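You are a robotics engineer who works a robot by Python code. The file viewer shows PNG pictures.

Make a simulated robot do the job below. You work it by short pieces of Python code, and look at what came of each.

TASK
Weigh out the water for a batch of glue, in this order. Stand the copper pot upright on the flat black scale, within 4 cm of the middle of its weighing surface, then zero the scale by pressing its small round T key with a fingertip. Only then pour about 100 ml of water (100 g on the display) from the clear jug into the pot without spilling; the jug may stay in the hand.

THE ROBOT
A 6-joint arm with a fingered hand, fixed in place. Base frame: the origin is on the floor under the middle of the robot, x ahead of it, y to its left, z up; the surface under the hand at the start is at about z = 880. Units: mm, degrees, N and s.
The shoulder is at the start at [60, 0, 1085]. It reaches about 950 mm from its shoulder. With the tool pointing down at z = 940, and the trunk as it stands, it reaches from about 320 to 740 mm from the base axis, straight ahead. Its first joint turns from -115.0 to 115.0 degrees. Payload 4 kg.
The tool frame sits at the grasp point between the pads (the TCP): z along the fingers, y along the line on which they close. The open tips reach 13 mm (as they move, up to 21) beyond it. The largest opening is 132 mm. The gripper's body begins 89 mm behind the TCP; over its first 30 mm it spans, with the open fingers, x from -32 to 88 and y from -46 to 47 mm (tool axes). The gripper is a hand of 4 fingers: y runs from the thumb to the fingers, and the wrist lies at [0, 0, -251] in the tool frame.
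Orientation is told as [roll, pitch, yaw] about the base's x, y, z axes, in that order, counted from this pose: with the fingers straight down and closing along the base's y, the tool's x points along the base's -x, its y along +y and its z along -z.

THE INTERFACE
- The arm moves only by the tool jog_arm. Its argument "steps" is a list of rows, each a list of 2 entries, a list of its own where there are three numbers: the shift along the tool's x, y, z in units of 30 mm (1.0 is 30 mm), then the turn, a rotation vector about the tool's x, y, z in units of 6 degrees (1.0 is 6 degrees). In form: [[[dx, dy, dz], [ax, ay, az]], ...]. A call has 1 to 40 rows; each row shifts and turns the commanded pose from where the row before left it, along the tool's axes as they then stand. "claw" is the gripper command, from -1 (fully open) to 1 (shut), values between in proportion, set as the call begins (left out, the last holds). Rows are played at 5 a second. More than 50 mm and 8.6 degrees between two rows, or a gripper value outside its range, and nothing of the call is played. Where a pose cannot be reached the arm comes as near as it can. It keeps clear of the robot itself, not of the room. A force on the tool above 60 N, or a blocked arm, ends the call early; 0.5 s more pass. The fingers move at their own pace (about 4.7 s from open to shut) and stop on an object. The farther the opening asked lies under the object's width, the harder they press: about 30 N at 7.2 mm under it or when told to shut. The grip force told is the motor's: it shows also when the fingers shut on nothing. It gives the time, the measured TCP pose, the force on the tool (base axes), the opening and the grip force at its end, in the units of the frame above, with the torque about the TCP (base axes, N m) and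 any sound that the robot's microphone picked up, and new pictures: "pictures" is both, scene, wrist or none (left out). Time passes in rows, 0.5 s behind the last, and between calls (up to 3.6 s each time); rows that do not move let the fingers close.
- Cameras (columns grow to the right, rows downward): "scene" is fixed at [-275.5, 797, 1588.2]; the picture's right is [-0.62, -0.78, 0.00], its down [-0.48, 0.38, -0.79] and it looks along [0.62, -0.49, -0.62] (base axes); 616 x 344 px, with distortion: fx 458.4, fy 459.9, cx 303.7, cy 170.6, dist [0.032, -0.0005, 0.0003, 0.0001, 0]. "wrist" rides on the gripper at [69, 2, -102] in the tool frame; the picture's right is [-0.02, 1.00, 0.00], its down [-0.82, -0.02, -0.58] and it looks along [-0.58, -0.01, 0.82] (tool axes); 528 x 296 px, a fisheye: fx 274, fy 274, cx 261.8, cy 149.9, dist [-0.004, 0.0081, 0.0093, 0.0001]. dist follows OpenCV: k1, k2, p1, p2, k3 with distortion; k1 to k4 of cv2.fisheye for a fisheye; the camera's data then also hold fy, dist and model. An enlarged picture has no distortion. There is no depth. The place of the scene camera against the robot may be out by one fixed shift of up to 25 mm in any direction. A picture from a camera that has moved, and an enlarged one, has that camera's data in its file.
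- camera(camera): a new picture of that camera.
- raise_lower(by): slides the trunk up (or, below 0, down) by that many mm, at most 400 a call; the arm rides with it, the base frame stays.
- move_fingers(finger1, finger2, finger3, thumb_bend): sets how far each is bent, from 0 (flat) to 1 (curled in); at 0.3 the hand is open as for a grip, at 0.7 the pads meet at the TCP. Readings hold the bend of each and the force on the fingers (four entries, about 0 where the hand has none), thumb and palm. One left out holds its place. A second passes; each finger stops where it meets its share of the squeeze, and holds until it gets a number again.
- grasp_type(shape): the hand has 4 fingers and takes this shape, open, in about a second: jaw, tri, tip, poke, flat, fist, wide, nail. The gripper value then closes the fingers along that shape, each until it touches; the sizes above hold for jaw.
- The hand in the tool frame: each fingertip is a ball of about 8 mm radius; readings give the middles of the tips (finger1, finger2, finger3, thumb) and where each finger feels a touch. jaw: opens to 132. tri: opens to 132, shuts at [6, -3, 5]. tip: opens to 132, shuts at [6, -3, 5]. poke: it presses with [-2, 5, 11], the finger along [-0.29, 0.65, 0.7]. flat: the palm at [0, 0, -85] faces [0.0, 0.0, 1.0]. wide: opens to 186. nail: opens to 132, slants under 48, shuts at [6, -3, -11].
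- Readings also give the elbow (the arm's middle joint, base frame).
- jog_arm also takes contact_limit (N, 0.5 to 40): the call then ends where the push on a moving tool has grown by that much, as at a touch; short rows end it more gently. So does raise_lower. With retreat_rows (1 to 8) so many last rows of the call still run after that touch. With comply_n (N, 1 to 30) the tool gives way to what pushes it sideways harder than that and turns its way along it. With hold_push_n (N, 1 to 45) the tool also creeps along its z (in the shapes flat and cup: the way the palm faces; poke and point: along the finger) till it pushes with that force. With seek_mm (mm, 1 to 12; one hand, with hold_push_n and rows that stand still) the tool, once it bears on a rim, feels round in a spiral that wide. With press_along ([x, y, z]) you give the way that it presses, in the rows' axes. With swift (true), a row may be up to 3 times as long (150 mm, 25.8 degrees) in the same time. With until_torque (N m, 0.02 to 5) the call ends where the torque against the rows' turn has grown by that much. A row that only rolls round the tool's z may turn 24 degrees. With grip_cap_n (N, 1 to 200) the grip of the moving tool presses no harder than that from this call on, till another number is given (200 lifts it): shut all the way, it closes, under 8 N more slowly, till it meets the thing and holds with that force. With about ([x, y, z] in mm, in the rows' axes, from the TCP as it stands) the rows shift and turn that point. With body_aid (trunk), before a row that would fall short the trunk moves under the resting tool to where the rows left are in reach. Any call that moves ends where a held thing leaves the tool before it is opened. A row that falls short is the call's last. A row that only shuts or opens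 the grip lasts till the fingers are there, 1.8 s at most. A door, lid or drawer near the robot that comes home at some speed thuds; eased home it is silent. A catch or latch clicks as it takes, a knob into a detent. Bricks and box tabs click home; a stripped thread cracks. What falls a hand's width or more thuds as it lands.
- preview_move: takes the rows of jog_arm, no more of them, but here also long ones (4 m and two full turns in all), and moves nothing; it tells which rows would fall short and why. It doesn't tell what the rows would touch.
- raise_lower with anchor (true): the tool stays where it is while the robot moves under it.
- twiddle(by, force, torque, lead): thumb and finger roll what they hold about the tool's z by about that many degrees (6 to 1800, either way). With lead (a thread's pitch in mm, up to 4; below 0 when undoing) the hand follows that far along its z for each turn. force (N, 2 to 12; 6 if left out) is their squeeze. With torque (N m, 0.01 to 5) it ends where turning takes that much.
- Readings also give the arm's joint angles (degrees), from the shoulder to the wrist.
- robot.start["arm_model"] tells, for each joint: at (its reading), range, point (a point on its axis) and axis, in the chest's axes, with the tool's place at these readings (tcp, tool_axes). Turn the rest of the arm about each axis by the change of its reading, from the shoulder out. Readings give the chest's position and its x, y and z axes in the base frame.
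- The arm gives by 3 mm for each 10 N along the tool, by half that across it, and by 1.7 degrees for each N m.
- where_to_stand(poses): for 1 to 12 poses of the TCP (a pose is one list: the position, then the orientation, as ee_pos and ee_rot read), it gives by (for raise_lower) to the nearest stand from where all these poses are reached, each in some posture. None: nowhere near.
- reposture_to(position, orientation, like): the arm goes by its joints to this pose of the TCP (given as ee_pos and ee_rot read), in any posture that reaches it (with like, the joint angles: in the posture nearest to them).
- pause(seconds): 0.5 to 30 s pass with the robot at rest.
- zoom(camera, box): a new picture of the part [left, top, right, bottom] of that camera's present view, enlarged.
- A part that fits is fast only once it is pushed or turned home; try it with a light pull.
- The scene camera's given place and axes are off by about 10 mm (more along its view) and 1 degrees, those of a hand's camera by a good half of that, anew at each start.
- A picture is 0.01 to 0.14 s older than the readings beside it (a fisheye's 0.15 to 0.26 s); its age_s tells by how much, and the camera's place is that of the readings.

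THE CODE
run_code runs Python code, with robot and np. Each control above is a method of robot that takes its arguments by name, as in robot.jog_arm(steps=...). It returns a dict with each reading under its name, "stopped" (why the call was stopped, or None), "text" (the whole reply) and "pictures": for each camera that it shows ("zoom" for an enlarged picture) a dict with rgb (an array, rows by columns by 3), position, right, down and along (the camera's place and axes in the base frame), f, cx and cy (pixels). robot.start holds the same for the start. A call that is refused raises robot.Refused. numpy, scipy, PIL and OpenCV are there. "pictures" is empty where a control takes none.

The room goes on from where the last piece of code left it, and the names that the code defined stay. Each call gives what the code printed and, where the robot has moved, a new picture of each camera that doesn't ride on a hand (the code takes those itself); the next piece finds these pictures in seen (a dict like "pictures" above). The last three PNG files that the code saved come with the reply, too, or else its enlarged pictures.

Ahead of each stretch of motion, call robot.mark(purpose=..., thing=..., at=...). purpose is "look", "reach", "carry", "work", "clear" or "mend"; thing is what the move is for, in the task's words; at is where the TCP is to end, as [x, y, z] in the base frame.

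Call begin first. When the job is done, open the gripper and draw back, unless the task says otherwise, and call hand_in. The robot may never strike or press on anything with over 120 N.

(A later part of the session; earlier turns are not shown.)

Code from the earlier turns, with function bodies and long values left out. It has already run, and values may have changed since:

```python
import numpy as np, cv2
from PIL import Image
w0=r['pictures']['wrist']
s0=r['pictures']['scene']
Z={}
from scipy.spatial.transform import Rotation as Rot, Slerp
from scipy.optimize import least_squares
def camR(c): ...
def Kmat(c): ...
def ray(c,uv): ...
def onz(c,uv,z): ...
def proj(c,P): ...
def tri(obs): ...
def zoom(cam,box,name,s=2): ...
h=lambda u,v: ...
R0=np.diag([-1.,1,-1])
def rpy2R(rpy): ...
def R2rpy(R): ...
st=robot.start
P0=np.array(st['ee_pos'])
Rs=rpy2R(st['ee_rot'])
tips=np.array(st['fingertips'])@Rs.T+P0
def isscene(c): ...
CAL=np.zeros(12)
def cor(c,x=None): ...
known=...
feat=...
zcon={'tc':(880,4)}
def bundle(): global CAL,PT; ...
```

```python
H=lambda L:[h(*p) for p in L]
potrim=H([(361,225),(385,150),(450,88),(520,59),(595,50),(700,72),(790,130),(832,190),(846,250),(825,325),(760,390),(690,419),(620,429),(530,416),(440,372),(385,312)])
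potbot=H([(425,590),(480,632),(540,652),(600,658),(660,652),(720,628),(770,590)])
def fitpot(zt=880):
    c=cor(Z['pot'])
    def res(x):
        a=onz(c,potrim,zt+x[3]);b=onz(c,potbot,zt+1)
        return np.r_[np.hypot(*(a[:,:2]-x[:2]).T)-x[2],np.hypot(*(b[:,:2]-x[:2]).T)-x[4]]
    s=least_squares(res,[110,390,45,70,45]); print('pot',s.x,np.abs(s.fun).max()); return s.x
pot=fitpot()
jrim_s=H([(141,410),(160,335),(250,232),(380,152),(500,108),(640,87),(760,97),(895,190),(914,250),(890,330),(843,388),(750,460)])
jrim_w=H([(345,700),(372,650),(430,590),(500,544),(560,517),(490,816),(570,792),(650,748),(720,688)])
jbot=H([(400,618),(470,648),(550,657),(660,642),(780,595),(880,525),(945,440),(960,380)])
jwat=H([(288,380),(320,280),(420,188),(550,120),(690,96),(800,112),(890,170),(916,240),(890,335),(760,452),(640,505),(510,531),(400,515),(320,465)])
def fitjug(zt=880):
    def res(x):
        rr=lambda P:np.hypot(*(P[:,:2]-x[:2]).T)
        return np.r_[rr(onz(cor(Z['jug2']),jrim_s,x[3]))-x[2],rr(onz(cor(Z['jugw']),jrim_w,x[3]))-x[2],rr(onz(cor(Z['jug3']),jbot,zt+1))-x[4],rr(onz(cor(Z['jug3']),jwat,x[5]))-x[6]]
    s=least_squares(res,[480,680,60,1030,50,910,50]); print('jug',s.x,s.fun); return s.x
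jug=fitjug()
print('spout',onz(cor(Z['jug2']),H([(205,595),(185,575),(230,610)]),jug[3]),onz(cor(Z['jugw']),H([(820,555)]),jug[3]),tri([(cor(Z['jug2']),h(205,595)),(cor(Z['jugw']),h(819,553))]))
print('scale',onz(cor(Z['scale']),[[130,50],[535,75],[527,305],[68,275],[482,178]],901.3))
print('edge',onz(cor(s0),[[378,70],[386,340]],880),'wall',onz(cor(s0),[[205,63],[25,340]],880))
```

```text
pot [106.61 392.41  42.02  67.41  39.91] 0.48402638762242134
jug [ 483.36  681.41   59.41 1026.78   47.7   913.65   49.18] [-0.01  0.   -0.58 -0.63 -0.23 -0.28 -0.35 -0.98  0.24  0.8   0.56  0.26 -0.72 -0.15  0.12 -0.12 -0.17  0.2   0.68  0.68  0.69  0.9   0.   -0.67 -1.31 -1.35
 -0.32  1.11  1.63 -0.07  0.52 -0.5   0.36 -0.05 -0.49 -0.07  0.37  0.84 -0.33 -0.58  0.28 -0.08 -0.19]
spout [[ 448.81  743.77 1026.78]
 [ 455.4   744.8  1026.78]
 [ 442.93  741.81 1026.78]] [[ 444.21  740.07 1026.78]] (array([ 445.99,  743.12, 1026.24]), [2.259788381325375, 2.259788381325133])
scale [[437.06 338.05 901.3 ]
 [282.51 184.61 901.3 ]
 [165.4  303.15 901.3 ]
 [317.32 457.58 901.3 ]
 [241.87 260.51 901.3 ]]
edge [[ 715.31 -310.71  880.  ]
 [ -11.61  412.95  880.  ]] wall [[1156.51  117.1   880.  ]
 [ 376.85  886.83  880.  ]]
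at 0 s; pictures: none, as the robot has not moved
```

```python
def onplane(c,uv,p0,n):
    d=ray(c,uv);p=np.array(c['position']);return p+d*(((np.array(p0)-p)@n)/(d@n))[:,None]
for az in (-57,-59,-62):
    u=np.array([np.cos(np.radians(az)),np.sin(np.radians(az)),0]);n=np.array([-u[1],u[0],0]);J0=np.r_[jug[:2],880]
    Pp=onplane(cor(Z['jug2']),H([(775,165),(830,100),(880,60),(940,110),(985,270),(1030,430),(1038,470)]),J0,n)-J0
    print(az,np.c_[Pp@u,Pp[:,2]].round(0).tolist())
AM=st['arm_model']
def fk(q,chest=1084.4,pts=False):
    R=np.eye(3);t=np.zeros(3);L=[]
    for i in range(7):
        a=np.array(AM['axis'][i]);p=np.array(AM['point'][i]);L.append(R@p+t+[0,0,chest])
        if np.linalg.norm(a)==0: continue
        Ri=Rot.from_rotvec(a/np.linalg.norm(a)*np.radians(q[i]-AM['at'][i])).as_matrix()
        t=t+R@(p-Ri@p);R=R@Ri
    P=R@np.array(AM['tcp'])+t+[0,0,chest];RR=R@np.array(AM['tool_axes']).T
    return (P,RR,np.array(L)) if pts else (P,RR)
def ik(P,R,q0,chest=1084.4):
    idx=[0,1,3,4,5,6]
    def res(x):
        q=np.zeros(7);q[idx]=x;p,r=fk(q,chest)
        return np.r_[p-P,200*Rot.from_matrix(r@R.T).as_rotvec()]
    s=least_squares(res,np.array(q0)[idx],method='lm');q=np.zeros(7);q[idx]=s.x;return q,np.linalg.norm(s.fun)
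def side(az,pitch=0,up=True):
    a,p=np.radians([az,pitch]);z=np.array([np.cos(a)*np.cos(p),np.sin(a)*np.cos(p),-np.sin(p)])
    y=np.array([np.sin(a),-np.cos(a),0])*(1 if up else -1);return np.stack([np.cross(y,z),y,z],1)
q0=st['joint angles']
for yaw in (0,-45,-90,-135,45):
    print(yaw,ik([107,392,920],rpy2R([0,0,yaw]),q0)[0],ik([309,329,941],rpy2R([0,0,yaw]),q0)[0],ik([282,222,915],rpy2R([0,0,yaw]),q0)[0])
for pitch in (0,15,30):
    q,e=ik([483,681,965],side(31,pitch),[-65,55,0,60,0,-40,90]);print('grasp',pitch,q,e,fk(q,pts=True)[2][[3,5]].tolist())
```

```text
-57 [[58.0, 133.0], [74.0, 134.0], [88.0, 133.0], [98.0, 114.0], [97.0, 77.0], [96.0, 39.0], [95.0, 30.0]]
-59 [[56.0, 135.0], [72.0, 137.0], [85.0, 136.0], [95.0, 117.0], [94.0, 81.0], [93.0, 43.0], [92.0, 33.0]]
-62 [[54.0, 137.0], [69.0, 140.0], [81.0, 140.0], [91.0, 122.0], [90.0, 86.0], [88.0, 48.0], [87.0, 39.0]]
0 [-83.16  27.48   0.   122.63  -0.    29.89  -6.83] [-52.89  26.74   0.   117.95  -0.    35.31 -37.11] [-45.01  21.03   0.   138.63  -0.    20.34 -44.98]
-45 [-83.15  27.48   0.   122.63  -0.    29.89  38.16] [-52.88  26.74   0.   117.94  -0.    35.32   7.89] [-45.    21.04   0.   138.62  -0.    20.34   0.01]
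-90 [-83.15  27.48   0.   122.64  -0.    29.88  83.16] [-52.87  26.74   0.   117.95  -0.    35.31  52.88] [-44.99  21.03   0.   138.63  -0.    20.34  45.  ]
-135 [-83.15  27.47   0.   122.66  -0.    29.87 128.16] [-52.86  26.74   0.   117.96  -0.    35.31  97.87] [-44.98  21.03   0.   138.64  -0.    20.33  89.99]
45 [-83.17  27.48   0.   122.64  -0.    29.88 -51.82] [-52.89  26.73   0.   117.96  -0.    35.31 -82.1 ] [-45.01  21.03   0.   138.64  -0.    20.33 -89.98]
grasp 0 [-69.38  70.02   0.    73.07  44.74 -61.91  65.  ] 4.988841786887026e-13 [[193.52561634775975, 354.83228446023804, 1182.6312052439532], [267.55843425964713, 551.4355825863578, 964.9757423735886]]
grasp 15 [-68.87  63.39   0.    73.99  56.96 -45.03  54.01] 2.6227784680186625e-13 [[191.67664716586364, 340.6960148317215, 1225.721958905685], [274.8914619277413, 555.8512053105353, 1030.0432253508943]]
grasp 30 [-67.44  60.12   0.    67.91  86.08 -31.04  24.85] 2.7052198147119607e-13 [[196.82519079983393, 329.302689893726, 1246.335220354763], [296.4061345691563, 568.8024863256868, 1090.6839264909029]]
at 0 s; pictures: none, as the robot has not moved
```

```python
def pourpose(a,pitch,th,lip,gh=85):
    R=side(a,pitch);s=np.array([np.cos(np.radians(a+90)),np.sin(np.radians(a+90)),0])
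    T=Rot.from_rotvec(np.cross([0,0,1],s)*np.radians(th)).as_matrix()
    return np.array(lip)-T@(72*s+[0,0,147-gh]),T@R
for chest in (1084.4,):
 for pitch in (0,15):
  for a in (31,45,60,75,90,105):
    s=np.array([np.cos(np.radians(a+90)),np.sin(np.radians(a+90)),0])
    q=ik([483,681,965],side(31,pitch),[-65,55,0,60,0,-40,90],chest)[0]
    Pe,Re=pourpose(a,pitch,0,np.array([309,329,1075])-35*s)
    mx=[]
    for t in np.linspace(0,1,12):
        q,e=ik(np.array([483,681,1010])*(1-t)+Pe*t,side(31+(a-31)*t,pitch),q,chest);mx.append(q)
    qa=q.copy()
    for th in (20,40,60,80):
        P,R=pourpose(a,pitch,th,np.array([309,329,1000+(80-th)])-20*s);q,e=ik(P,R,q,chest)
    print(chest,pitch,a,qa.round(),q.round(),round(e,1),fk(q,chest,True)[2][5].round(),'minJ5',np.abs(np.array(mx)[:,5]).min().round())
print(onz(cor(Z['hot']),H([(397,498),(997,525),(628,65)]),956))
```

```text
1084.4 0 31 [ -51.   66.    0.  171.   33. -143.  118.] [ -56.   51.    0.  173.   32. -129.   32.] 0.0 [ 142.  119. 1060.] minJ5 60.0
1084.4 0 45 [ -27.   60.    0.  166.  -25. -133.   72.] [ -32.   47.    0.  170.  -16. -125.    0.] 0.0 [ 197.   85. 1060.] minJ5 60.0
1084.4 0 60 [ -15.   52.    0.  156.  -48. -109.   70.] [ -18.   41.    0.  159.  -44. -105.   -4.] 0.0 [ 264.   64. 1060.] minJ5 60.0
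1084.4 0 75 [-11.  49.   0. 143. -64. -95.  80.] [-13.  39.   0. 147. -62. -93.   5.] 0.0 [ 334.   62. 1060.] minJ5 60.0
1084.4 0 90 [-12.  49.   0. 129. -78. -90.  92.] [-13.  41.   0. 133. -77. -89.  16.] 0.0 [ 403.   78. 1060.] minJ5 60.0
1084.4 0 105 [-15.  52.   0. 115. -90. -90. 103.] [-15.  44.   0. 119. -90. -90.  26.] 0.0 [ 464.  110. 1060.] minJ5 60.0
1084.4 15 31 [ -49.   43.    0.  173.   19. -109.  101.] [ -73.   40.    0.  165.   58. -101.   30.] 0.0 [ 116.  179. 1072.] minJ5 43.0
1084.4 15 45 [ -28.   39.    0.  168.  -17. -101.   82.] [ -54.   42.    0.  169.   27. -115.   23.] 0.0 [ 158.  136. 1072.] minJ5 43.0
1084.4 15 60 [-16.  36.   0. 157. -42. -84.  81.] [ -34.   40.    0.  165.  -12. -112.    5.] 0.0 [ 213.  104. 1071.] minJ5 43.0
1084.4 15 75 [-13.  36.   0. 144. -62. -75.  90.] [-22.  37.   0. 156. -39. -98.   1.] 0.0 [ 275.   87. 1071.] minJ5 43.0
1084.4 15 90 [-14.  39.   0. 130. -80. -73. 101.] [-17.  37.   0. 145. -58. -89.   8.] 0.0 [ 339.   86. 1071.] minJ5 43.0
1084.4 15 105 [-16.  43.   0. 117. -94. -76. 111.] [-17.  39.   0. 133. -74. -85.  18.] 0.0 [ 400.  102. 1071.] minJ5 43.0
[[ 696.85  357.24  956.  ]
 [ 516.23  176.    956.  ]
 [1016.66   39.83  956.  ]]
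at 0 s; pictures: none, as the robot has not moved
```

```python
last=robot.start
def pose(r=None):
    r=r or last; return np.array(r['ee_pos'],float),rpy2R(r['ee_rot'])
def rows_from(P,R,Ps,Rs_):
    rows=[]
    for p,r in zip(Ps,Rs_):
        rows.append([(R.T@(p-P)/30).tolist(),(np.degrees(Rot.from_matrix(R.T@r).as_rotvec())/6).tolist()]);P,R=p,r
    return rows
def bez(C,t):
    from math import comb
    C=np.array(C,float);n=len(C)-1;t=np.asarray(t)[:,None]
    return sum(comb(n,i)*t**i*(1-t)**(n-i)*C[i] for i in range(n+1))
def ease(n,a=0.3):
    t=(np.arange(n)+0.5)/n;v=np.sin(np.pi/2*np.clip(np.minimum(t,1-t)/a,0,1))**1.3;return np.cumsum(v)/v.sum()
def plan(ctrl,R1=None,v=35,w=6.5,rspan=(0,1),start=None,a=0.3,nmin=2):
    P,R=start or pose();R1=R if R1 is None else R1
    D=bez([P]+list(ctrl),np.linspace(0,1,400));s=np.r_[0,np.cumsum(np.linalg.norm(np.diff(D,axis=0),axis=1))]+np.arange(400)*1e-9
    sl=Slerp([0,1],Rot.from_matrix([R,R1]))
    for n in range(nmin,200):
        e=ease(n,a);Ps=np.stack([np.interp(e*s[-1],s,D[:,k]) for k in range(3)],1)
        Rr=sl(np.clip((e-rspan[0])/(rspan[1]-rspan[0]),0,1)).as_matrix()
        rows=rows_from(P,R,Ps,Rr);A=np.array(rows)
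        if np.linalg.norm(A[:,0],axis=1).max()*30<=v and np.linalg.norm(A[:,1],axis=1).max()*6<=w: break
    return rows,Ps,Rr
def jog(rows,quiet=False,**k):
    global last
    last=robot.jog_arm(steps=rows,**k)
    if not quiet: print(last['text'])
    return last
claw=lambda w:float(1-w/66)
STILL=[[0,0,0],[0,0,0]]
def show(c,name,s=2):
    im=Image.fromarray(c['rgb']); im.resize((im.width*s,im.height*s),Image.LANCZOS).save(name+'.png')
Rp=rpy2R([0,0,-45]);tg=[106.6,392.4,1010]
rows,Ps,_=plan([[130,386,1170],tg],Rp,v=38)
print(len(rows),robot.preview_move(steps=rows)['text'])
robot.mark(purpose='reach',thing='copper pot',at=[106.6,392.4,922])
r=jog(rows,claw=claw(118))
w1=robot.camera(camera='wrist')['pictures']['wrist'];show(w1,'a')
Z['potw']=zoom('wrist',[170,20,350,190],'b')
Z['hand1']=zoom('scene',[290,170,430,310],'c');r1=r
```

```text
13 every row is in reach
fingertips at the last pose, as now bent (base frame): [[146.0, 457.0, 1005.0], [171.0, 432.0, 1005.0], [66.0, 327.0, 1005.0], [41.0, 353.0, 1005.0]]
time: 3.1
ee_pos: [104.8, 392.3, 1009.5]
ee_rot: [0.0, 0.0, -44.9]
ft_force: [-0.4, -0.1, 0.2]
ft_torque: [-0.05, -0.02, 0.01]
opening: 116.7
finger_force: 0.1
shape: jaw
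bend: [0.34, 0.34, 0.34, 0.35]
finger forces: [0.0, 0.0, 0.1, 0.1, 0.1, 0.1]
fingertips: [[17.6, 67.4, 4.9], [-18.1, 67.3, 4.9], [-18.3, -66.7, 4.4], [17.9, -66.5, 5.1]]
joint angles: [-83.4, 17.8, 0.0, 116.6, 0.0, 45.6, 38.3]
elbow: [76.5, 156.2, 1447.2]
joints allow a turn about the tool's z of: [130.0, -210.0]
trunk travel left (down, up): [-792.0, 198.0]
chest position: [-0.8, -0.9, 1084.4]
chest axes: [[1.0, 0.0, 0.0], [0.0, 1.0, 0.0], [0.0, 0.0, 1.0]]
at 3 s; pictures: scene, a.png, b.png, c.png
```

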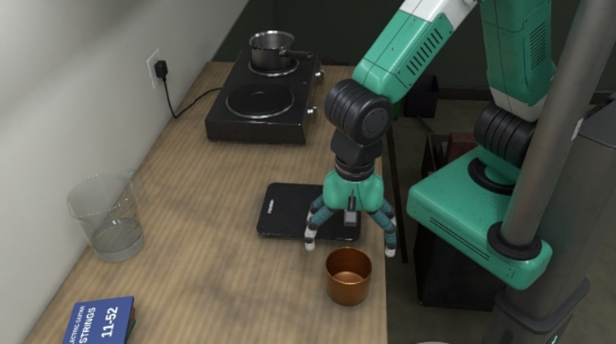

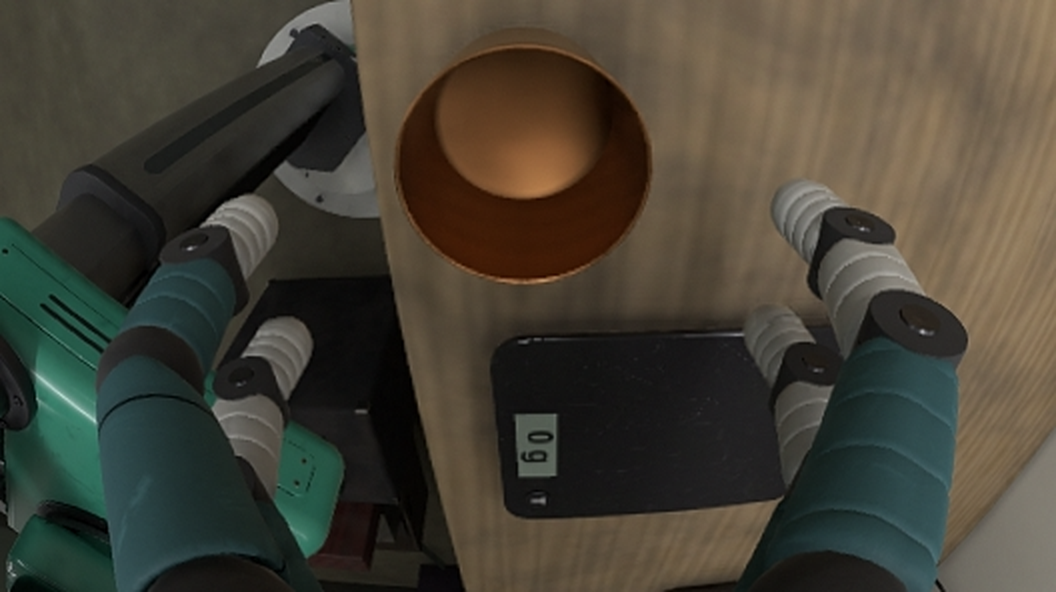

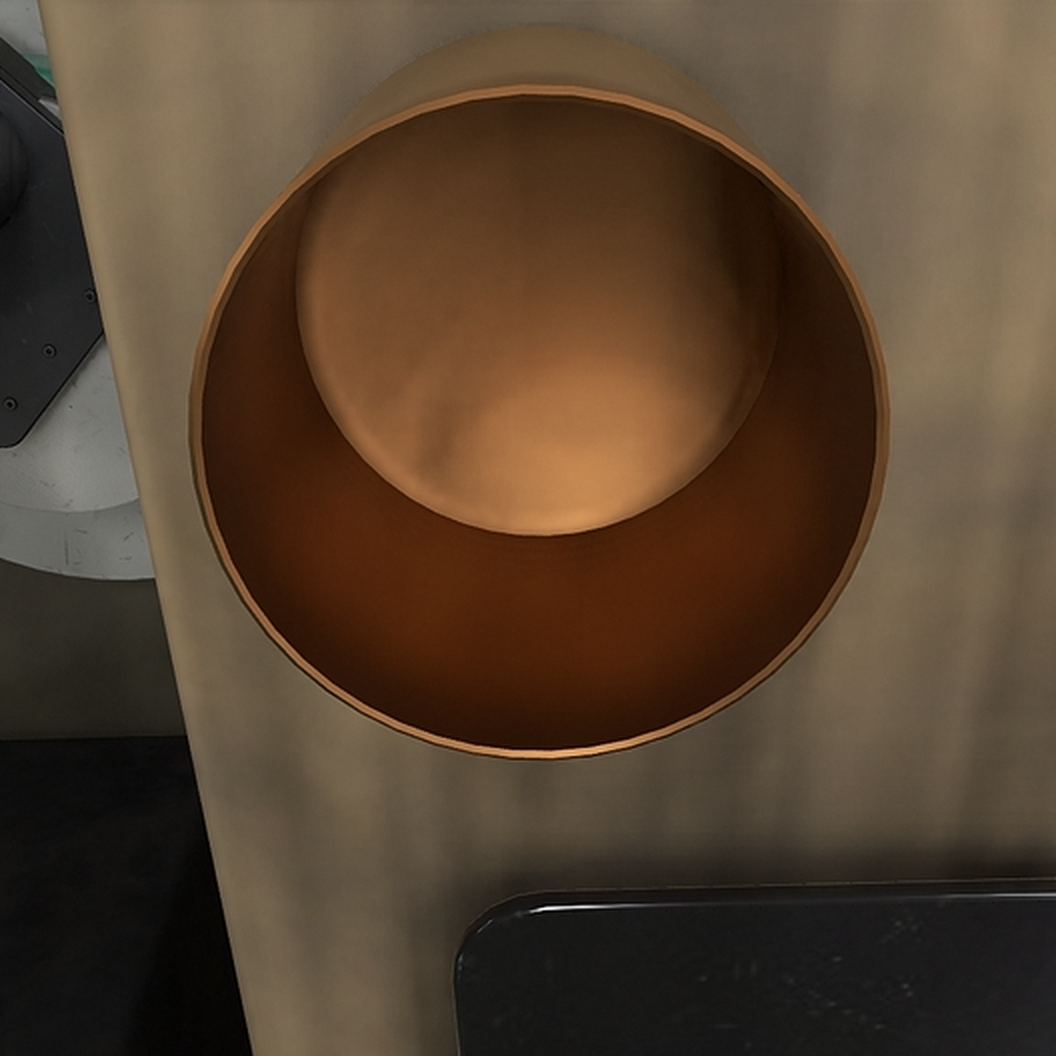

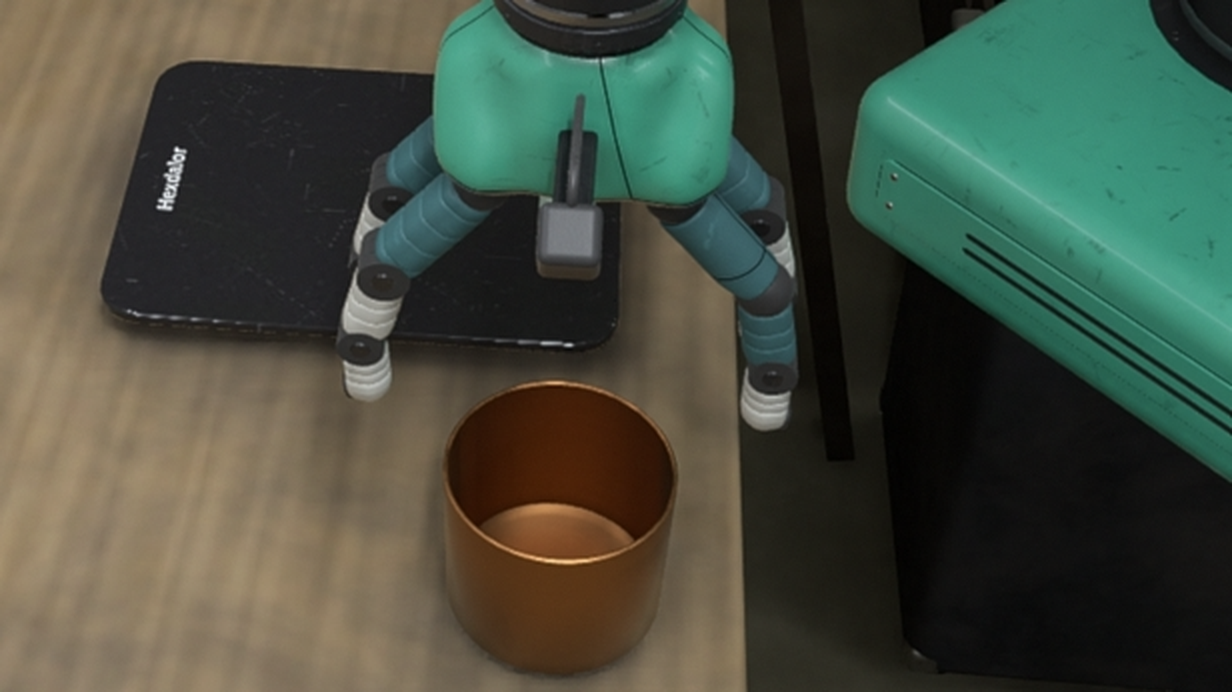

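```python
prw=H([(540,85),(660,103),(770,167),(850,270),(889,420),(855,575),(770,680),(660,740),(540,759),(410,737),(290,660),(215,545),(191,420),(225,275),(310,168),(420,103)])
def circ(P):
    s=least_squares(lambda x:np.hypot(*(P[:,:2]-x[:2]).T)-x[2],np.r_[P[:,:2].mean(0),40]);return s.x,np.abs(s.fun).max()
for z in (944,947.4,951): print(z,circ(onz(cor(Z['potw']),prw,z)),circ(onz(cor(Z['pot']),potrim,z)))
P,R=pose();t1=np.array(r1['fingertips'])@R.T+P;print(proj(cor(Z['hand1']),t1)*2)
Z['sw1']=zoom('wrist',[235,185,320,270],'a')
Z['s1']=zoom('scene',[250,175,320,245],'b')
print(proj(cor(Z['sw1']),[PT['T'],PT['disp']])*2)
```

```text
944 (array([106.07, 395.64,  43.16]), np.float64(0.3518151387636479)) (array([108.67, 390.32,  42.25]), np.float64(0.48672055015172333))
947.4 (array([105.12, 396.62,  42.29]), np.float64(0.3447228717511095)) (array([106.62, 392.4 ,  42.02]), np.float64(0.4841349835168529))
951 (array([104.12, 397.66,  41.37]), np.float64(0.33721341258265625)) (array([104.45, 394.6 ,  41.79]), np.float64(0.48139732545175207))
[[369.3  385.57]
 [380.03 310.1 ]
 [765.77 335.29]
 [768.53 415.59]]
[[409.14 799.96]
 [509.96 650.35]]
at 3 s; pictures: a.png, b.png
```

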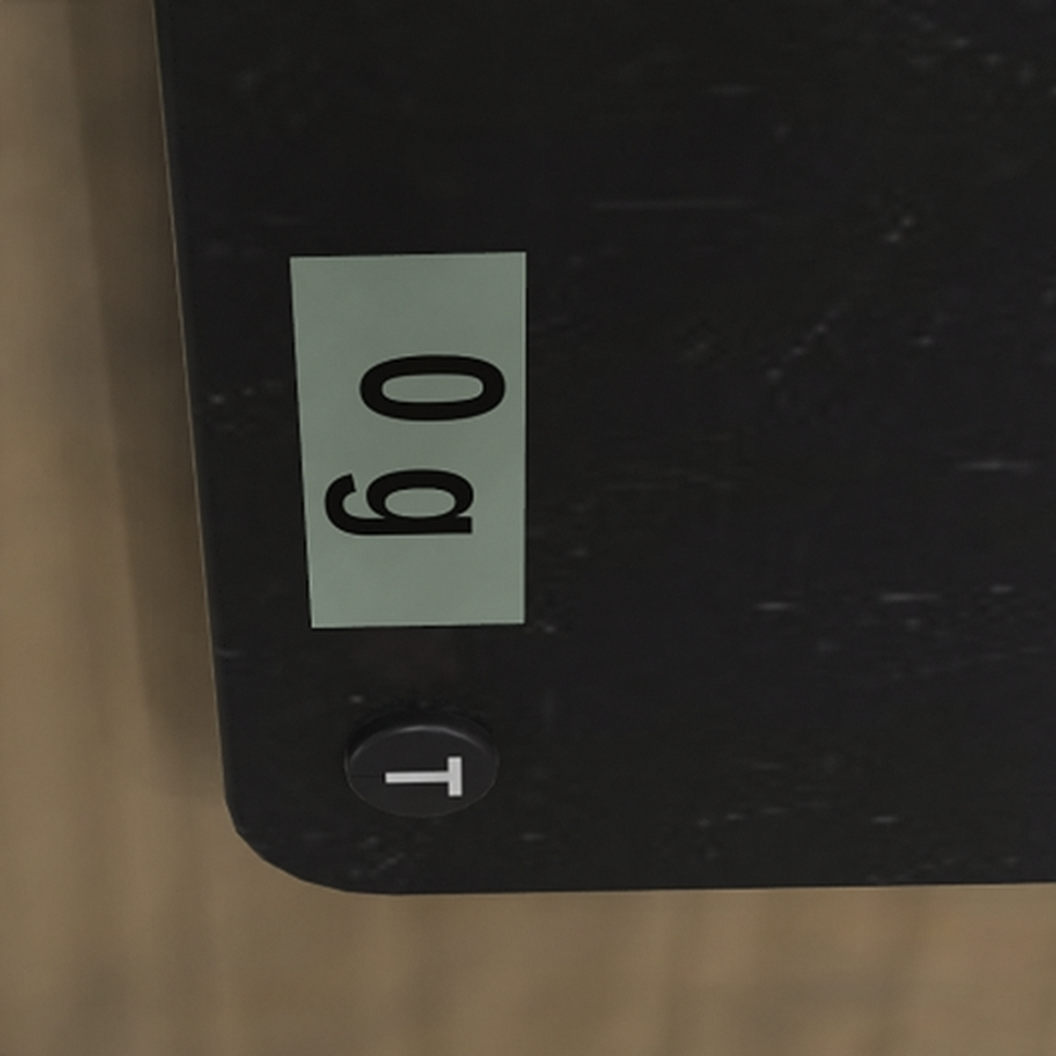

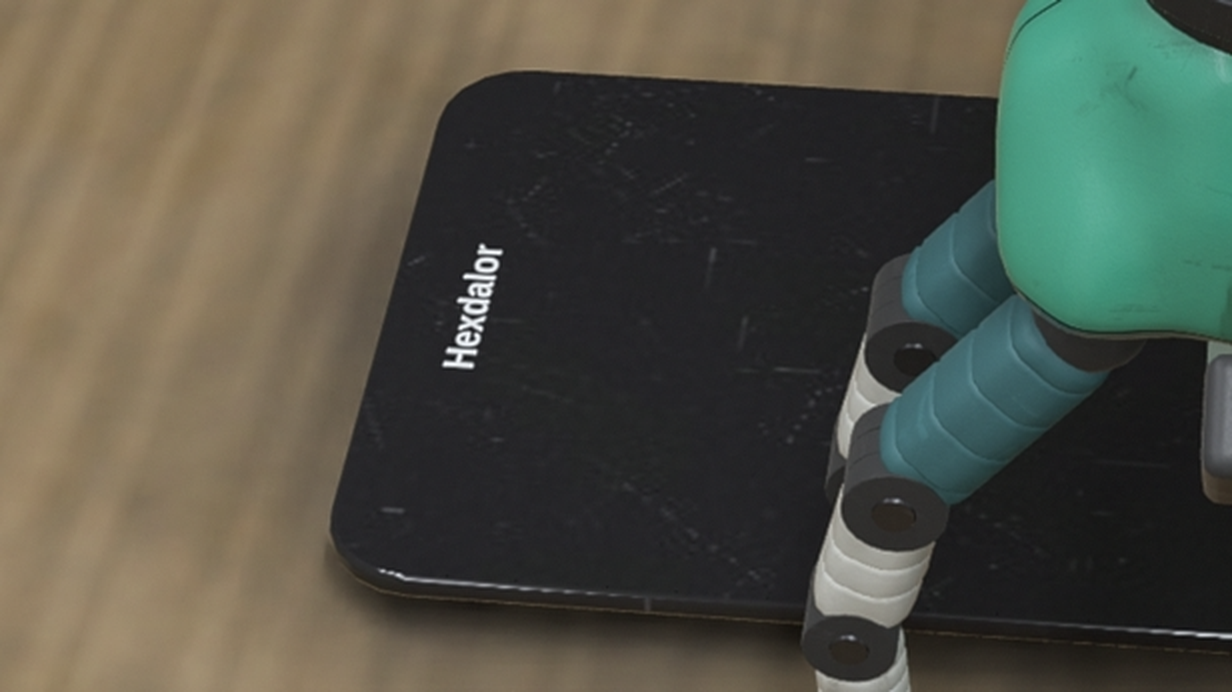

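```python
feat['T'].append((Z['sw1'],h(423,777)))
feat['disp'].append((Z['sw1'],h(524,623)))
feat['disp2']=[(Z['scale'],(508,138)),(Z['sw1'],h(312,628))]
feat['disp3']=[(Z['scale'],(505.5,220)),(Z['sw1'],h(290,257))]
feat['disp4']=[(Z['scale'],(455,217)),(Z['sw1'],h(526,252))]
known+=[(Z['hand1'],h(367,379),t1[0],1.5),(Z['hand1'],h(765,408),t1[3],1.5)]
pcw=proj(cor(Z['potw']),np.r_[circ(onz(cor(Z['potw']),prw,948))[0][:2],948])[0]
pcs=proj(cor(Z['pot']),np.r_[circ(onz(cor(Z['pot']),potrim,948))[0][:2],948])[0]
feat['potc']=[(Z['pot'],pcs),(Z['potw'],pcw)]
bundle();pot=fitpot();jug=fitjug()
z=PT['potc'][2];print(circ(onz(cor(Z['potw']),prw,z)),circ(onz(cor(Z['pot']),potrim,z)))
sc=onz(cor(Z['scale']),[[130,50],[535,75],[527,305],[68,275]],PT['disp'][2]);print(sc.mean(0))
```

```text
CAL [15.01  3.1   6.53  0.41 -1.02  0.99  0.88 -1.27 -1.45 -0.04 -0.04  0.46] 
sd [3.25 2.94 1.41 0.2  0.22 0.08 0.87 0.65 0.62 0.18 0.24 0.14] cost 17.572754972866868 maxres 1.8008101548980449
T [284.08 220.96 900.72] [1.24 1.24 0.91]
disp [274.49 247.18 898.71] [1.18 1.19 0.85]
H [356.79 400.05 898.62] [0.99 1.06 0.92]
1000a [ 429.12  673.34 1002.13] [1.16 0.87 1.48]
1000b [ 434.44  656.14 1002.11] [1.12 0.87 1.43]
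p1 [375.34 800.3  906.8 ] [1.48 1.05 2.06]
p2 [325.1  715.27 905.51] [1.23 0.99 1.82]
R [358.3  789.3  906.75] [1.43 1.03 2.03]
o1 [ 857.46  417.83 1084.28] [2.82 1.78 1.9 ]
o2 [ 858.36  417.49 1003.49] [3.09 1.96 2.16]
kink [872.41 371.18 888.9 ] [3.8  2.36 2.79]
tc [1174.99  102.52  880.33] [8.09 4.19 3.55]
dot [906.2  122.35 955.3 ] [6.95 3.82 4.09]
dot2 [626.63 283.56 916.88] [2.33 1.78 2.07]
disp2 [259.09 228.07 896.65] [4.57 5.01 5.45]
disp3 [228.02 257.96 879.93] [12.85 13.76 17.79]
disp4 [231.68 289.55 898.45] [11.98 11.11 15.17]
potc [104.23 396.56 949.98] [0.82 0.9  1.96]
pot [105.42 394.81  42.08  67.62  39.59] 0.5654689609920425
jug [ 486.29  683.14   60.1  1026.07   48.51  913.02   49.61] [-0.42 -0.2  -0.44 -0.28  0.14 -0.04 -0.32 -1.17  0.09  0.76  0.59  0.34 -0.85 -0.14  0.27  0.04 -0.07  0.28  0.72  0.5   0.2   0.66 -0.   -0.48 -0.96 -1.01
 -0.19  0.87  1.12 -0.14  0.6  -0.31  0.55 -0.04 -0.66 -0.34  0.16  0.81 -0.17 -0.41  0.36 -0.12 -0.3 ]
(array([104.4 , 396.64,  41.68]), np.float64(0.37474321273664657)) (array([103.94, 396.23,  41.92]), np.float64(0.5663329784483295))
[303.1  320.67 898.71]
at 3 s; pictures: none, as the robot has not moved
```

```python
robot.mark(purpose='reach',thing='copper pot',at=[104.5,396.3,924])
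rows,_,_=plan([[104.5,396.3,975],[104.5,396.3,924]],Rp,v=20)
r=jog(rows,claw=claw(98))
if r['stopped'] is None and np.linalg.norm(np.array(r['ee_pos'])-[104.5,396.3,924])<4:
    r=jog([STILL]*5,claw=claw(64),grip_cap_n=20,pictures='wrist');show(r['pictures']['wrist'],'a')
    zoom('scene',[290,200,430,320],'b')
```

```text
time: 4.9
ee_pos: [104.9, 396.5, 924.2]
ee_rot: [0.0, 0.0, -44.9]
ft_force: [0.5, 0.1, 0.0]
ft_torque: [-0.01, 0.01, 0.0]
opening: 95.5
finger_force: 0.0
shape: jaw
bend: [0.4, 0.4, 0.4, 0.41]
finger forces: [0.0, 0.0, 0.0, 0.0, 0.0, 0.0]
fingertips: [[17.7, 56.7, 5.1], [-17.9, 56.9, 4.8], [-18.7, -57.2, 5.0], [18.2, -57.1, 5.7]]
joint angles: [-83.4, 27.3, 0.0, 121.8, 0.0, 30.9, 38.3]
elbow: [83.7, 209.7, 1414.7]
joints allow a turn about the tool's z of: [130.0, -210.0]
trunk travel left (down, up): [-792.0, 198.0]
chest position: [-0.8, -0.9, 1084.4]
chest axes: [[1.0, 0.0, 0.0], [0.0, 1.0, 0.0], [0.0, 0.0, 1.0]]
time: 6.8
ee_pos: [105.0, 396.7, 924.1]
ee_rot: [0.0, 0.0, -44.9]
ft_force: [0.5, -0.1, 0.7]
mean force: [-0.13, -0.03, 0.21]
ft_torque: [0.02, 0.02, 0.01]
opening: 69.7
finger_force: 19.7
shape: jaw
bend: [0.51, 0.52, 0.49, 0.48]
finger forces: [17.6, 15.2, 18.3, 0.1, 13.6, 0.1]
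fingertips: [[17.6, 39.5, 5.3], [-17.7, 38.1, 5.0], [-17.6, -42.2, 4.7], [19.3, -45.4, 6.2]]
touch: [[17.4, 35.1, 5.5], [-16.0, 32.8, 5.3], [-17.0, -38.1, 4.7], [16.4, -41.2, 4.6]]
joint angles: [-83.4, 27.3, 0.0, 121.8, 0.1, 30.9, 38.2]
elbow: [83.7, 209.7, 1414.7]
joints allow a turn about the tool's z of: [130.0, -210.0]
trunk travel left (down, up): [-792.0, 198.0]
chest position: [-0.8, -0.9, 1084.4]
chest axes: [[1.0, 0.0, 0.0], [0.0, 1.0, 0.0], [0.0, 0.0, 1.0]]
at 7 s; pictures: scene, a.png, b.png
```

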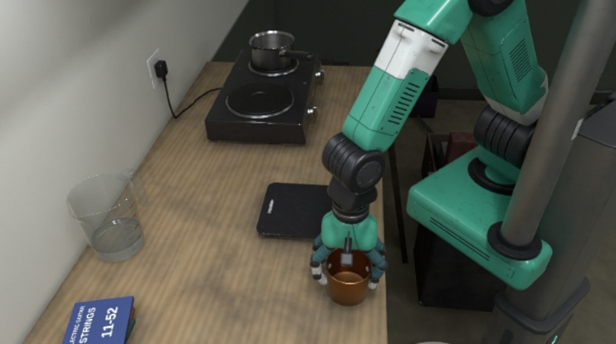

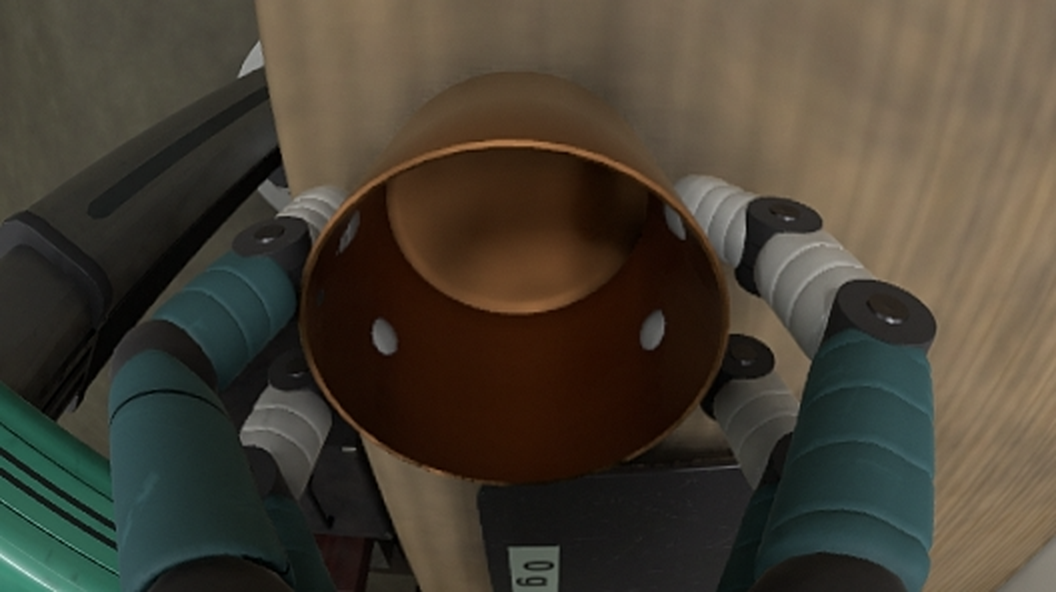

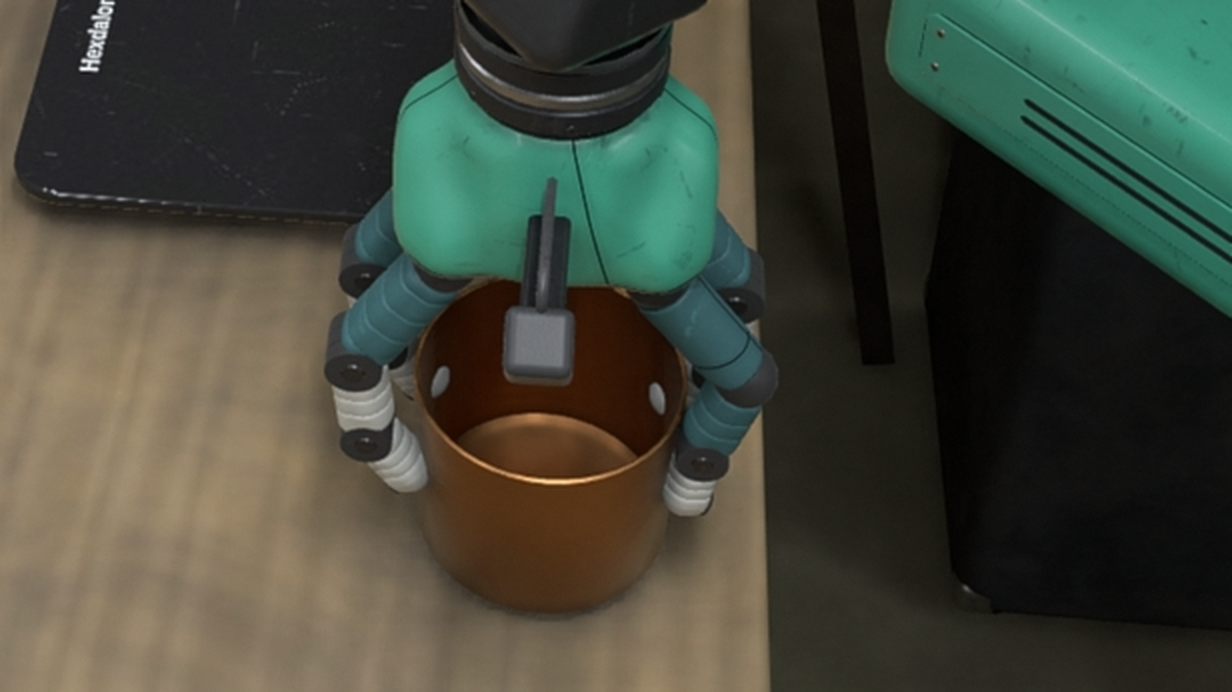

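```python
Rq=rpy2R([0,0,-80]);pc=np.array([310.,328.,0]);tg=pc-Rq@[0.5,-2.5,0]
robot.mark(purpose='carry',thing='copper pot',at=[tg[0],tg[1],943])
P,R=pose()
rows,Ps,_=plan([P+[0,0,85],[tg[0],tg[1],1020],[tg[0],tg[1],952]],Rq,v=32)
print(Ps.round())
r=jog(rows,pictures='wrist');show(r['pictures']['wrist'],'a')
if r['stopped'] is None and r['finger_force']>10:
    P,R=pose();T=np.array([tg[0],tg[1],939.])
    rows=rows_from(P,R,[P+(T-P)*(i+1)/8 for i in range(8)],[Rq]*8)
    r=jog(rows,contact_limit=2.5,pictures='wrist');show(r['pictures']['wrist'],'a')
_=zoom('scene',[245,160,375,250],'b')
```

```text
[[105. 397. 928.]
 [109. 395. 943.]
 [124. 391. 964.]
 [148. 383. 979.]
 [175. 374. 989.]
 [203. 364. 995.]
 [231. 355. 996.]
 [260. 345. 994.]
 [287. 336. 985.]
 [306. 330. 970.]
 [312. 328. 956.]
 [313. 328. 952.]]
time: 9.7
ee_pos: [311.8, 326.5, 951.7]
ee_rot: [-0.1, 0.3, -80.3]
ft_force: [0.4, -0.4, -1.4]
ft_torque: [-0.01, 0.01, -0.02]
opening: 69.7
finger_force: 19.9
shape: jaw
bend: [0.51, 0.52, 0.49, 0.48]
finger forces: [17.6, 15.2, 18.4, 0.0, 13.8, 0.0]
fingertips: [[17.6, 39.5, 5.3], [-17.7, 38.1, 5.0], [-17.6, -42.2, 4.7], [18.7, -44.6, 5.8]]
touch: [[16.8, 36.3, 5.1], [-16.6, 32.7, 5.4], [-17.4, -38.1, 4.6], [16.6, -41.0, 5.4]]
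joint angles: [-52.1, 25.5, 0.0, 117.4, 0.5, 36.9, 41.9]
elbow: [181.8, 158.4, 1419.1]
joints allow a turn about the tool's z of: [130.0, -210.0]
trunk travel left (down, up): [-792.0, 198.0]
chest position: [-0.7, -0.7, 1084.4]
chest axes: [[1.0, 0.0, -0.0001], [0.0, 1.0, -0.0002], [0.0001, 0.0002, 1.0]]
time: 11.8
ee_pos: [312.9, 326.9, 942.6]
ee_rot: [0.1, -0.1, -80.2]
ft_force: [0.0, 0.6, 0.0]
ft_torque: [0.04, 0.06, 0.0]
opening: 69.7
finger_force: 20.1
shape: jaw
bend: [0.51, 0.52, 0.49, 0.48]
finger forces: [17.8, 15.3, 18.6, 0.0, 13.7, 0.0]
fingertips: [[17.6, 39.5, 5.3], [-17.7, 38.1, 5.0], [-17.6, -42.2, 4.7], [18.7, -44.6, 5.8]]
touch: [[16.8, 36.1, 4.9], [-16.2, 33.4, 4.9], [-16.5, -37.8, 5.2], [17.0, -41.0, 5.0]]
joint angles: [-52.4, 26.7, 0.0, 117.7, -0.2, 35.5, 42.7]
elbow: [188.2, 166.3, 1416.8]
joints allow a turn about the tool's z of: [130.0, -210.0]
trunk travel left (down, up): [-792.0, 198.0]
chest position: [-0.8, -0.9, 1084.4]
chest axes: [[1.0, 0.0, 0.0], [0.0, 1.0, 0.0], [0.0, 0.0, 1.0]]
stopped in row 8: the force on the tool changed by as much as was asked; the commanded pose now lies on the row's line, as far along as the tool got
at 12 s; pictures: scene, a.png, b.png
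```

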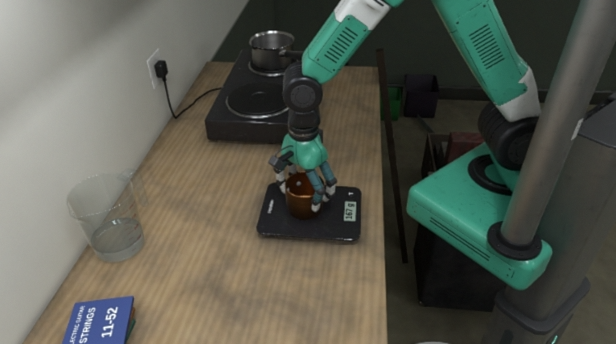

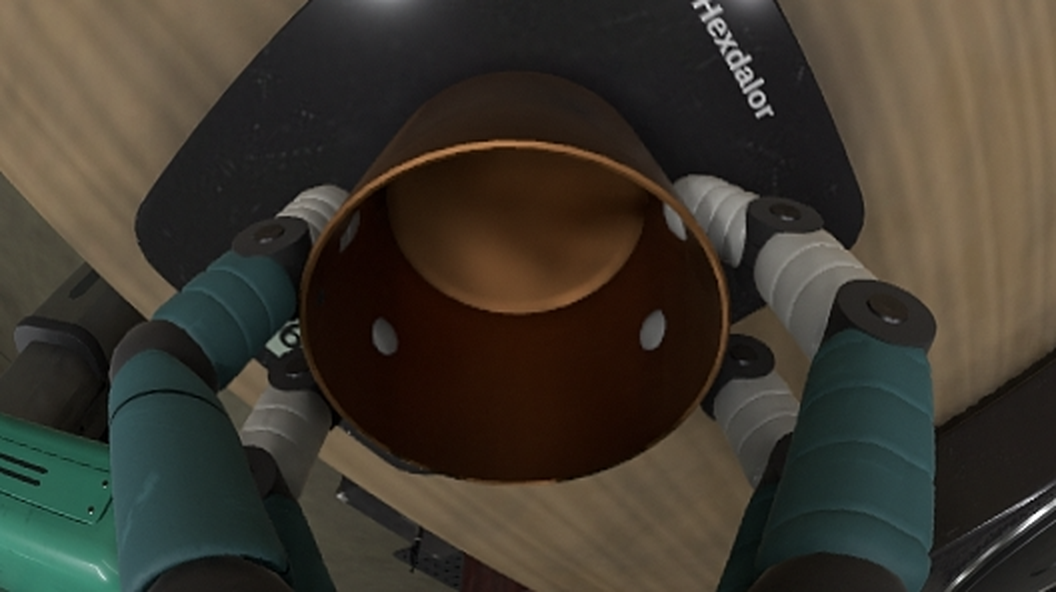

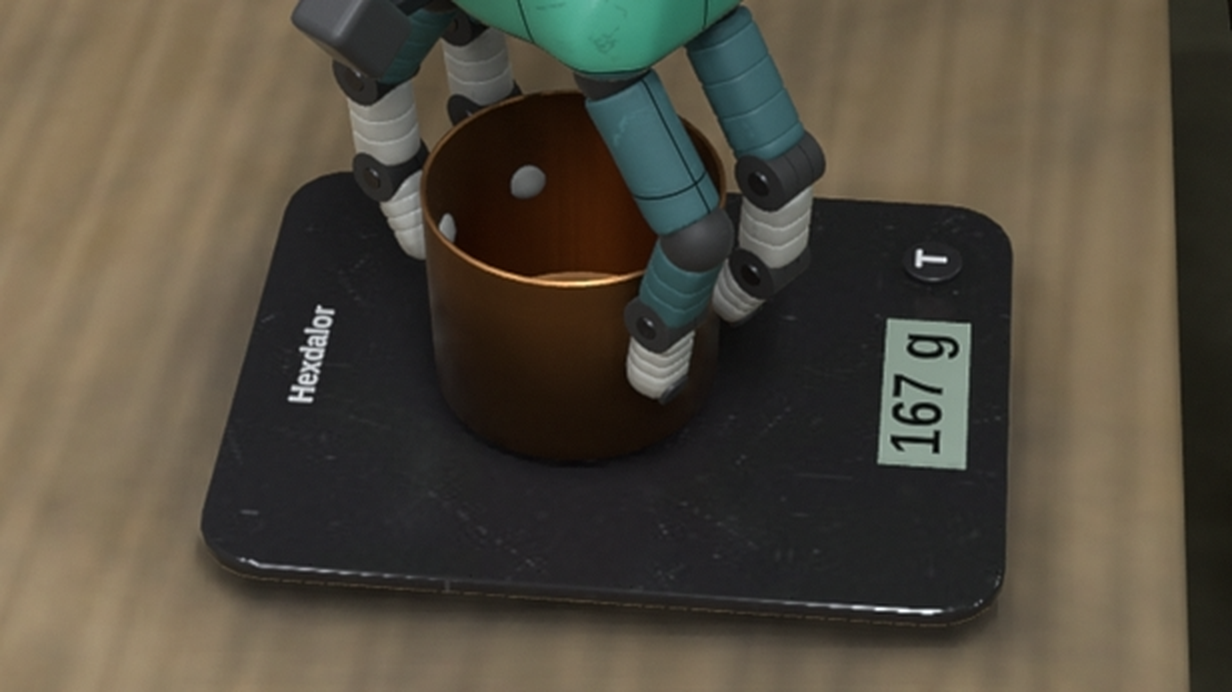

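```python
robot.mark(purpose='clear',thing='copper pot',at=[313,327,1005])
r=jog([STILL]*2,claw=claw(104),quiet=True);print(r['opening'],r['finger forces'],r['stopped'])
assert r['opening']>92
P,R=pose();Rk=rpy2R([0,0,-105])
robot.mark(purpose='reach',thing='T key of the scale',at=[284,221,1000])
rows,Ps,_=plan([P+[0,0,60],P+[0,0,100],[290,240,1030],[284,221,1000]],Rk,v=30,rspan=(0.3,1))
print(Ps.round())
r=jog(rows,quiet=True);print(r['ee_pos'],r['stopped'])
last=r=robot.grasp_type(shape='poke');print(r['text'])
w2=robot.camera(camera='wrist')['pictures']['wrist'];show(w2,'a')
Z['hand2']=zoom('scene',[270,80,420,240],'b');r2=r
```

```text
104.6 [0.0, 0.0, 0.0, 0.1, 0.0, 0.0] None
[[ 313.  327.  949.]
 [ 313.  326.  972.]
 [ 311.  320. 1001.]
 [ 305.  299. 1020.]
 [ 298.  271. 1024.]
 [ 291.  244. 1017.]
 [ 285.  225. 1005.]
 [ 284.  221. 1000.]]
[284.3, 222.0, 1000.2] None
time: 17.0
ee_pos: [284.3, 222.1, 1000.3]
ee_rot: [-0.3, -0.3, -104.5]
ft_force: [-0.2, -0.1, 0.2]
ft_torque: [0.01, 0.0, 0.02]
opening: 0.2
finger_force: 0.0
shape: poke
bend: [0.79, 0.8, 0.8, 0.31]
finger forces: [0.0, 0.0, 0.0, 0.0, 0.1, 0.1]
fingertips: [[18.6, 11.5, -30.0], [-18.3, 10.5, -29.9], [-17.8, -9.5, -31.5], [2.6, 2.4, 4.1]]
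joint angles: [-44.5, 9.6, 0.0, 131.8, 0.1, 39.0, 59.0]
elbow: [134.8, 70.1, 1463.9]
trunk travel left (down, up): [-792.0, 198.0]
chest position: [-0.8, -0.9, 1084.4]
chest axes: [[1.0, 0.0, 0.0], [0.0, 1.0, 0.0], [0.0, 0.0, 1.0]]
at 17 s; pictures: scene, a.png, b.png
```

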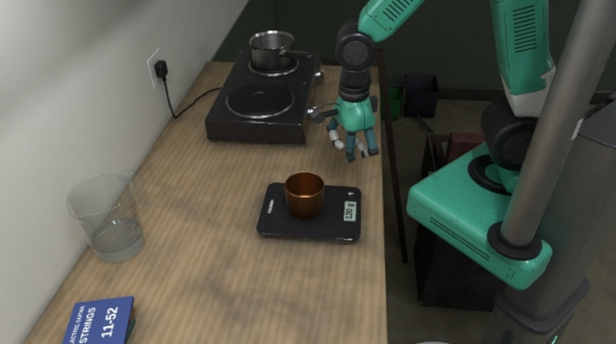

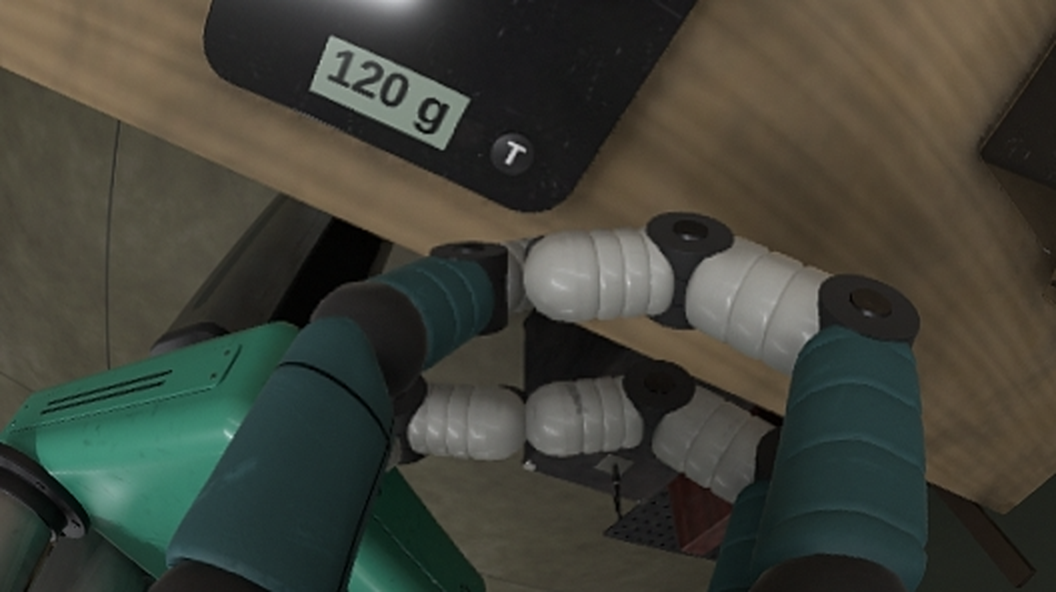

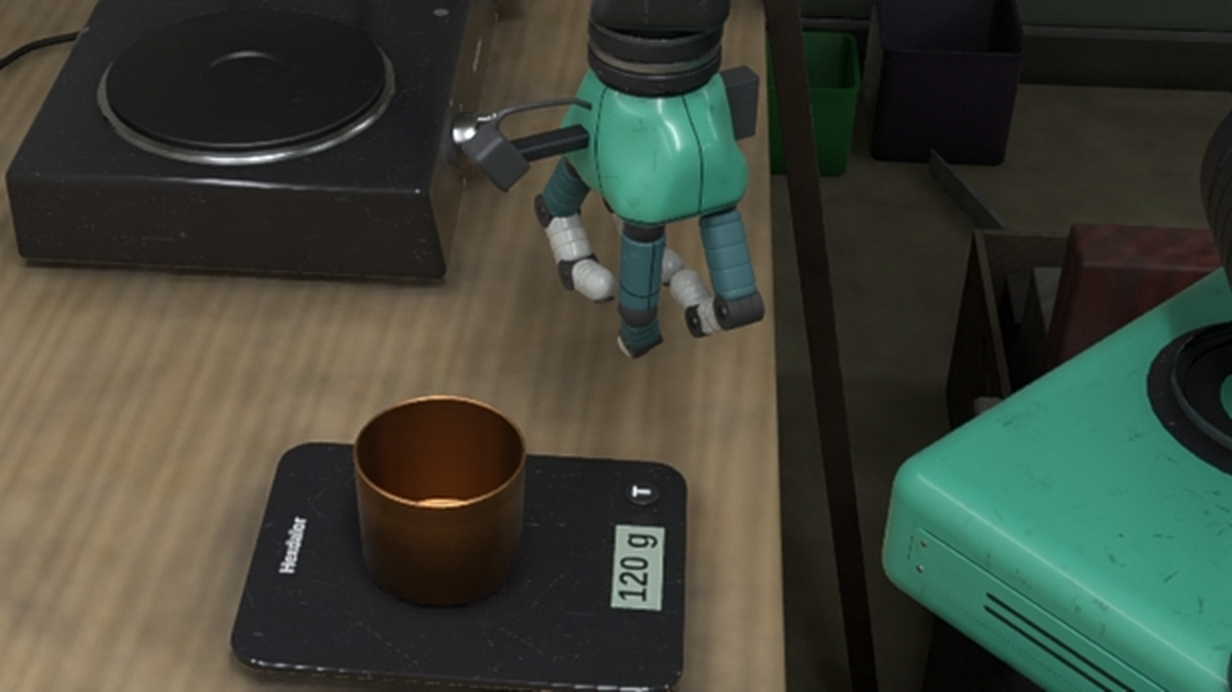

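```python
Z['sw2']=zoom('wrist',[145,5,290,115],'a')
print(proj(cor(Z['sw2']),[PT['T'],PT['disp']])*2)
Z['pot2']=zoom('scene',[270,165,340,225],'b')
```

```text
[[851.84 690.32]
 [706.61 492.38]]
at 17 s; pictures: a.png, b.png
```

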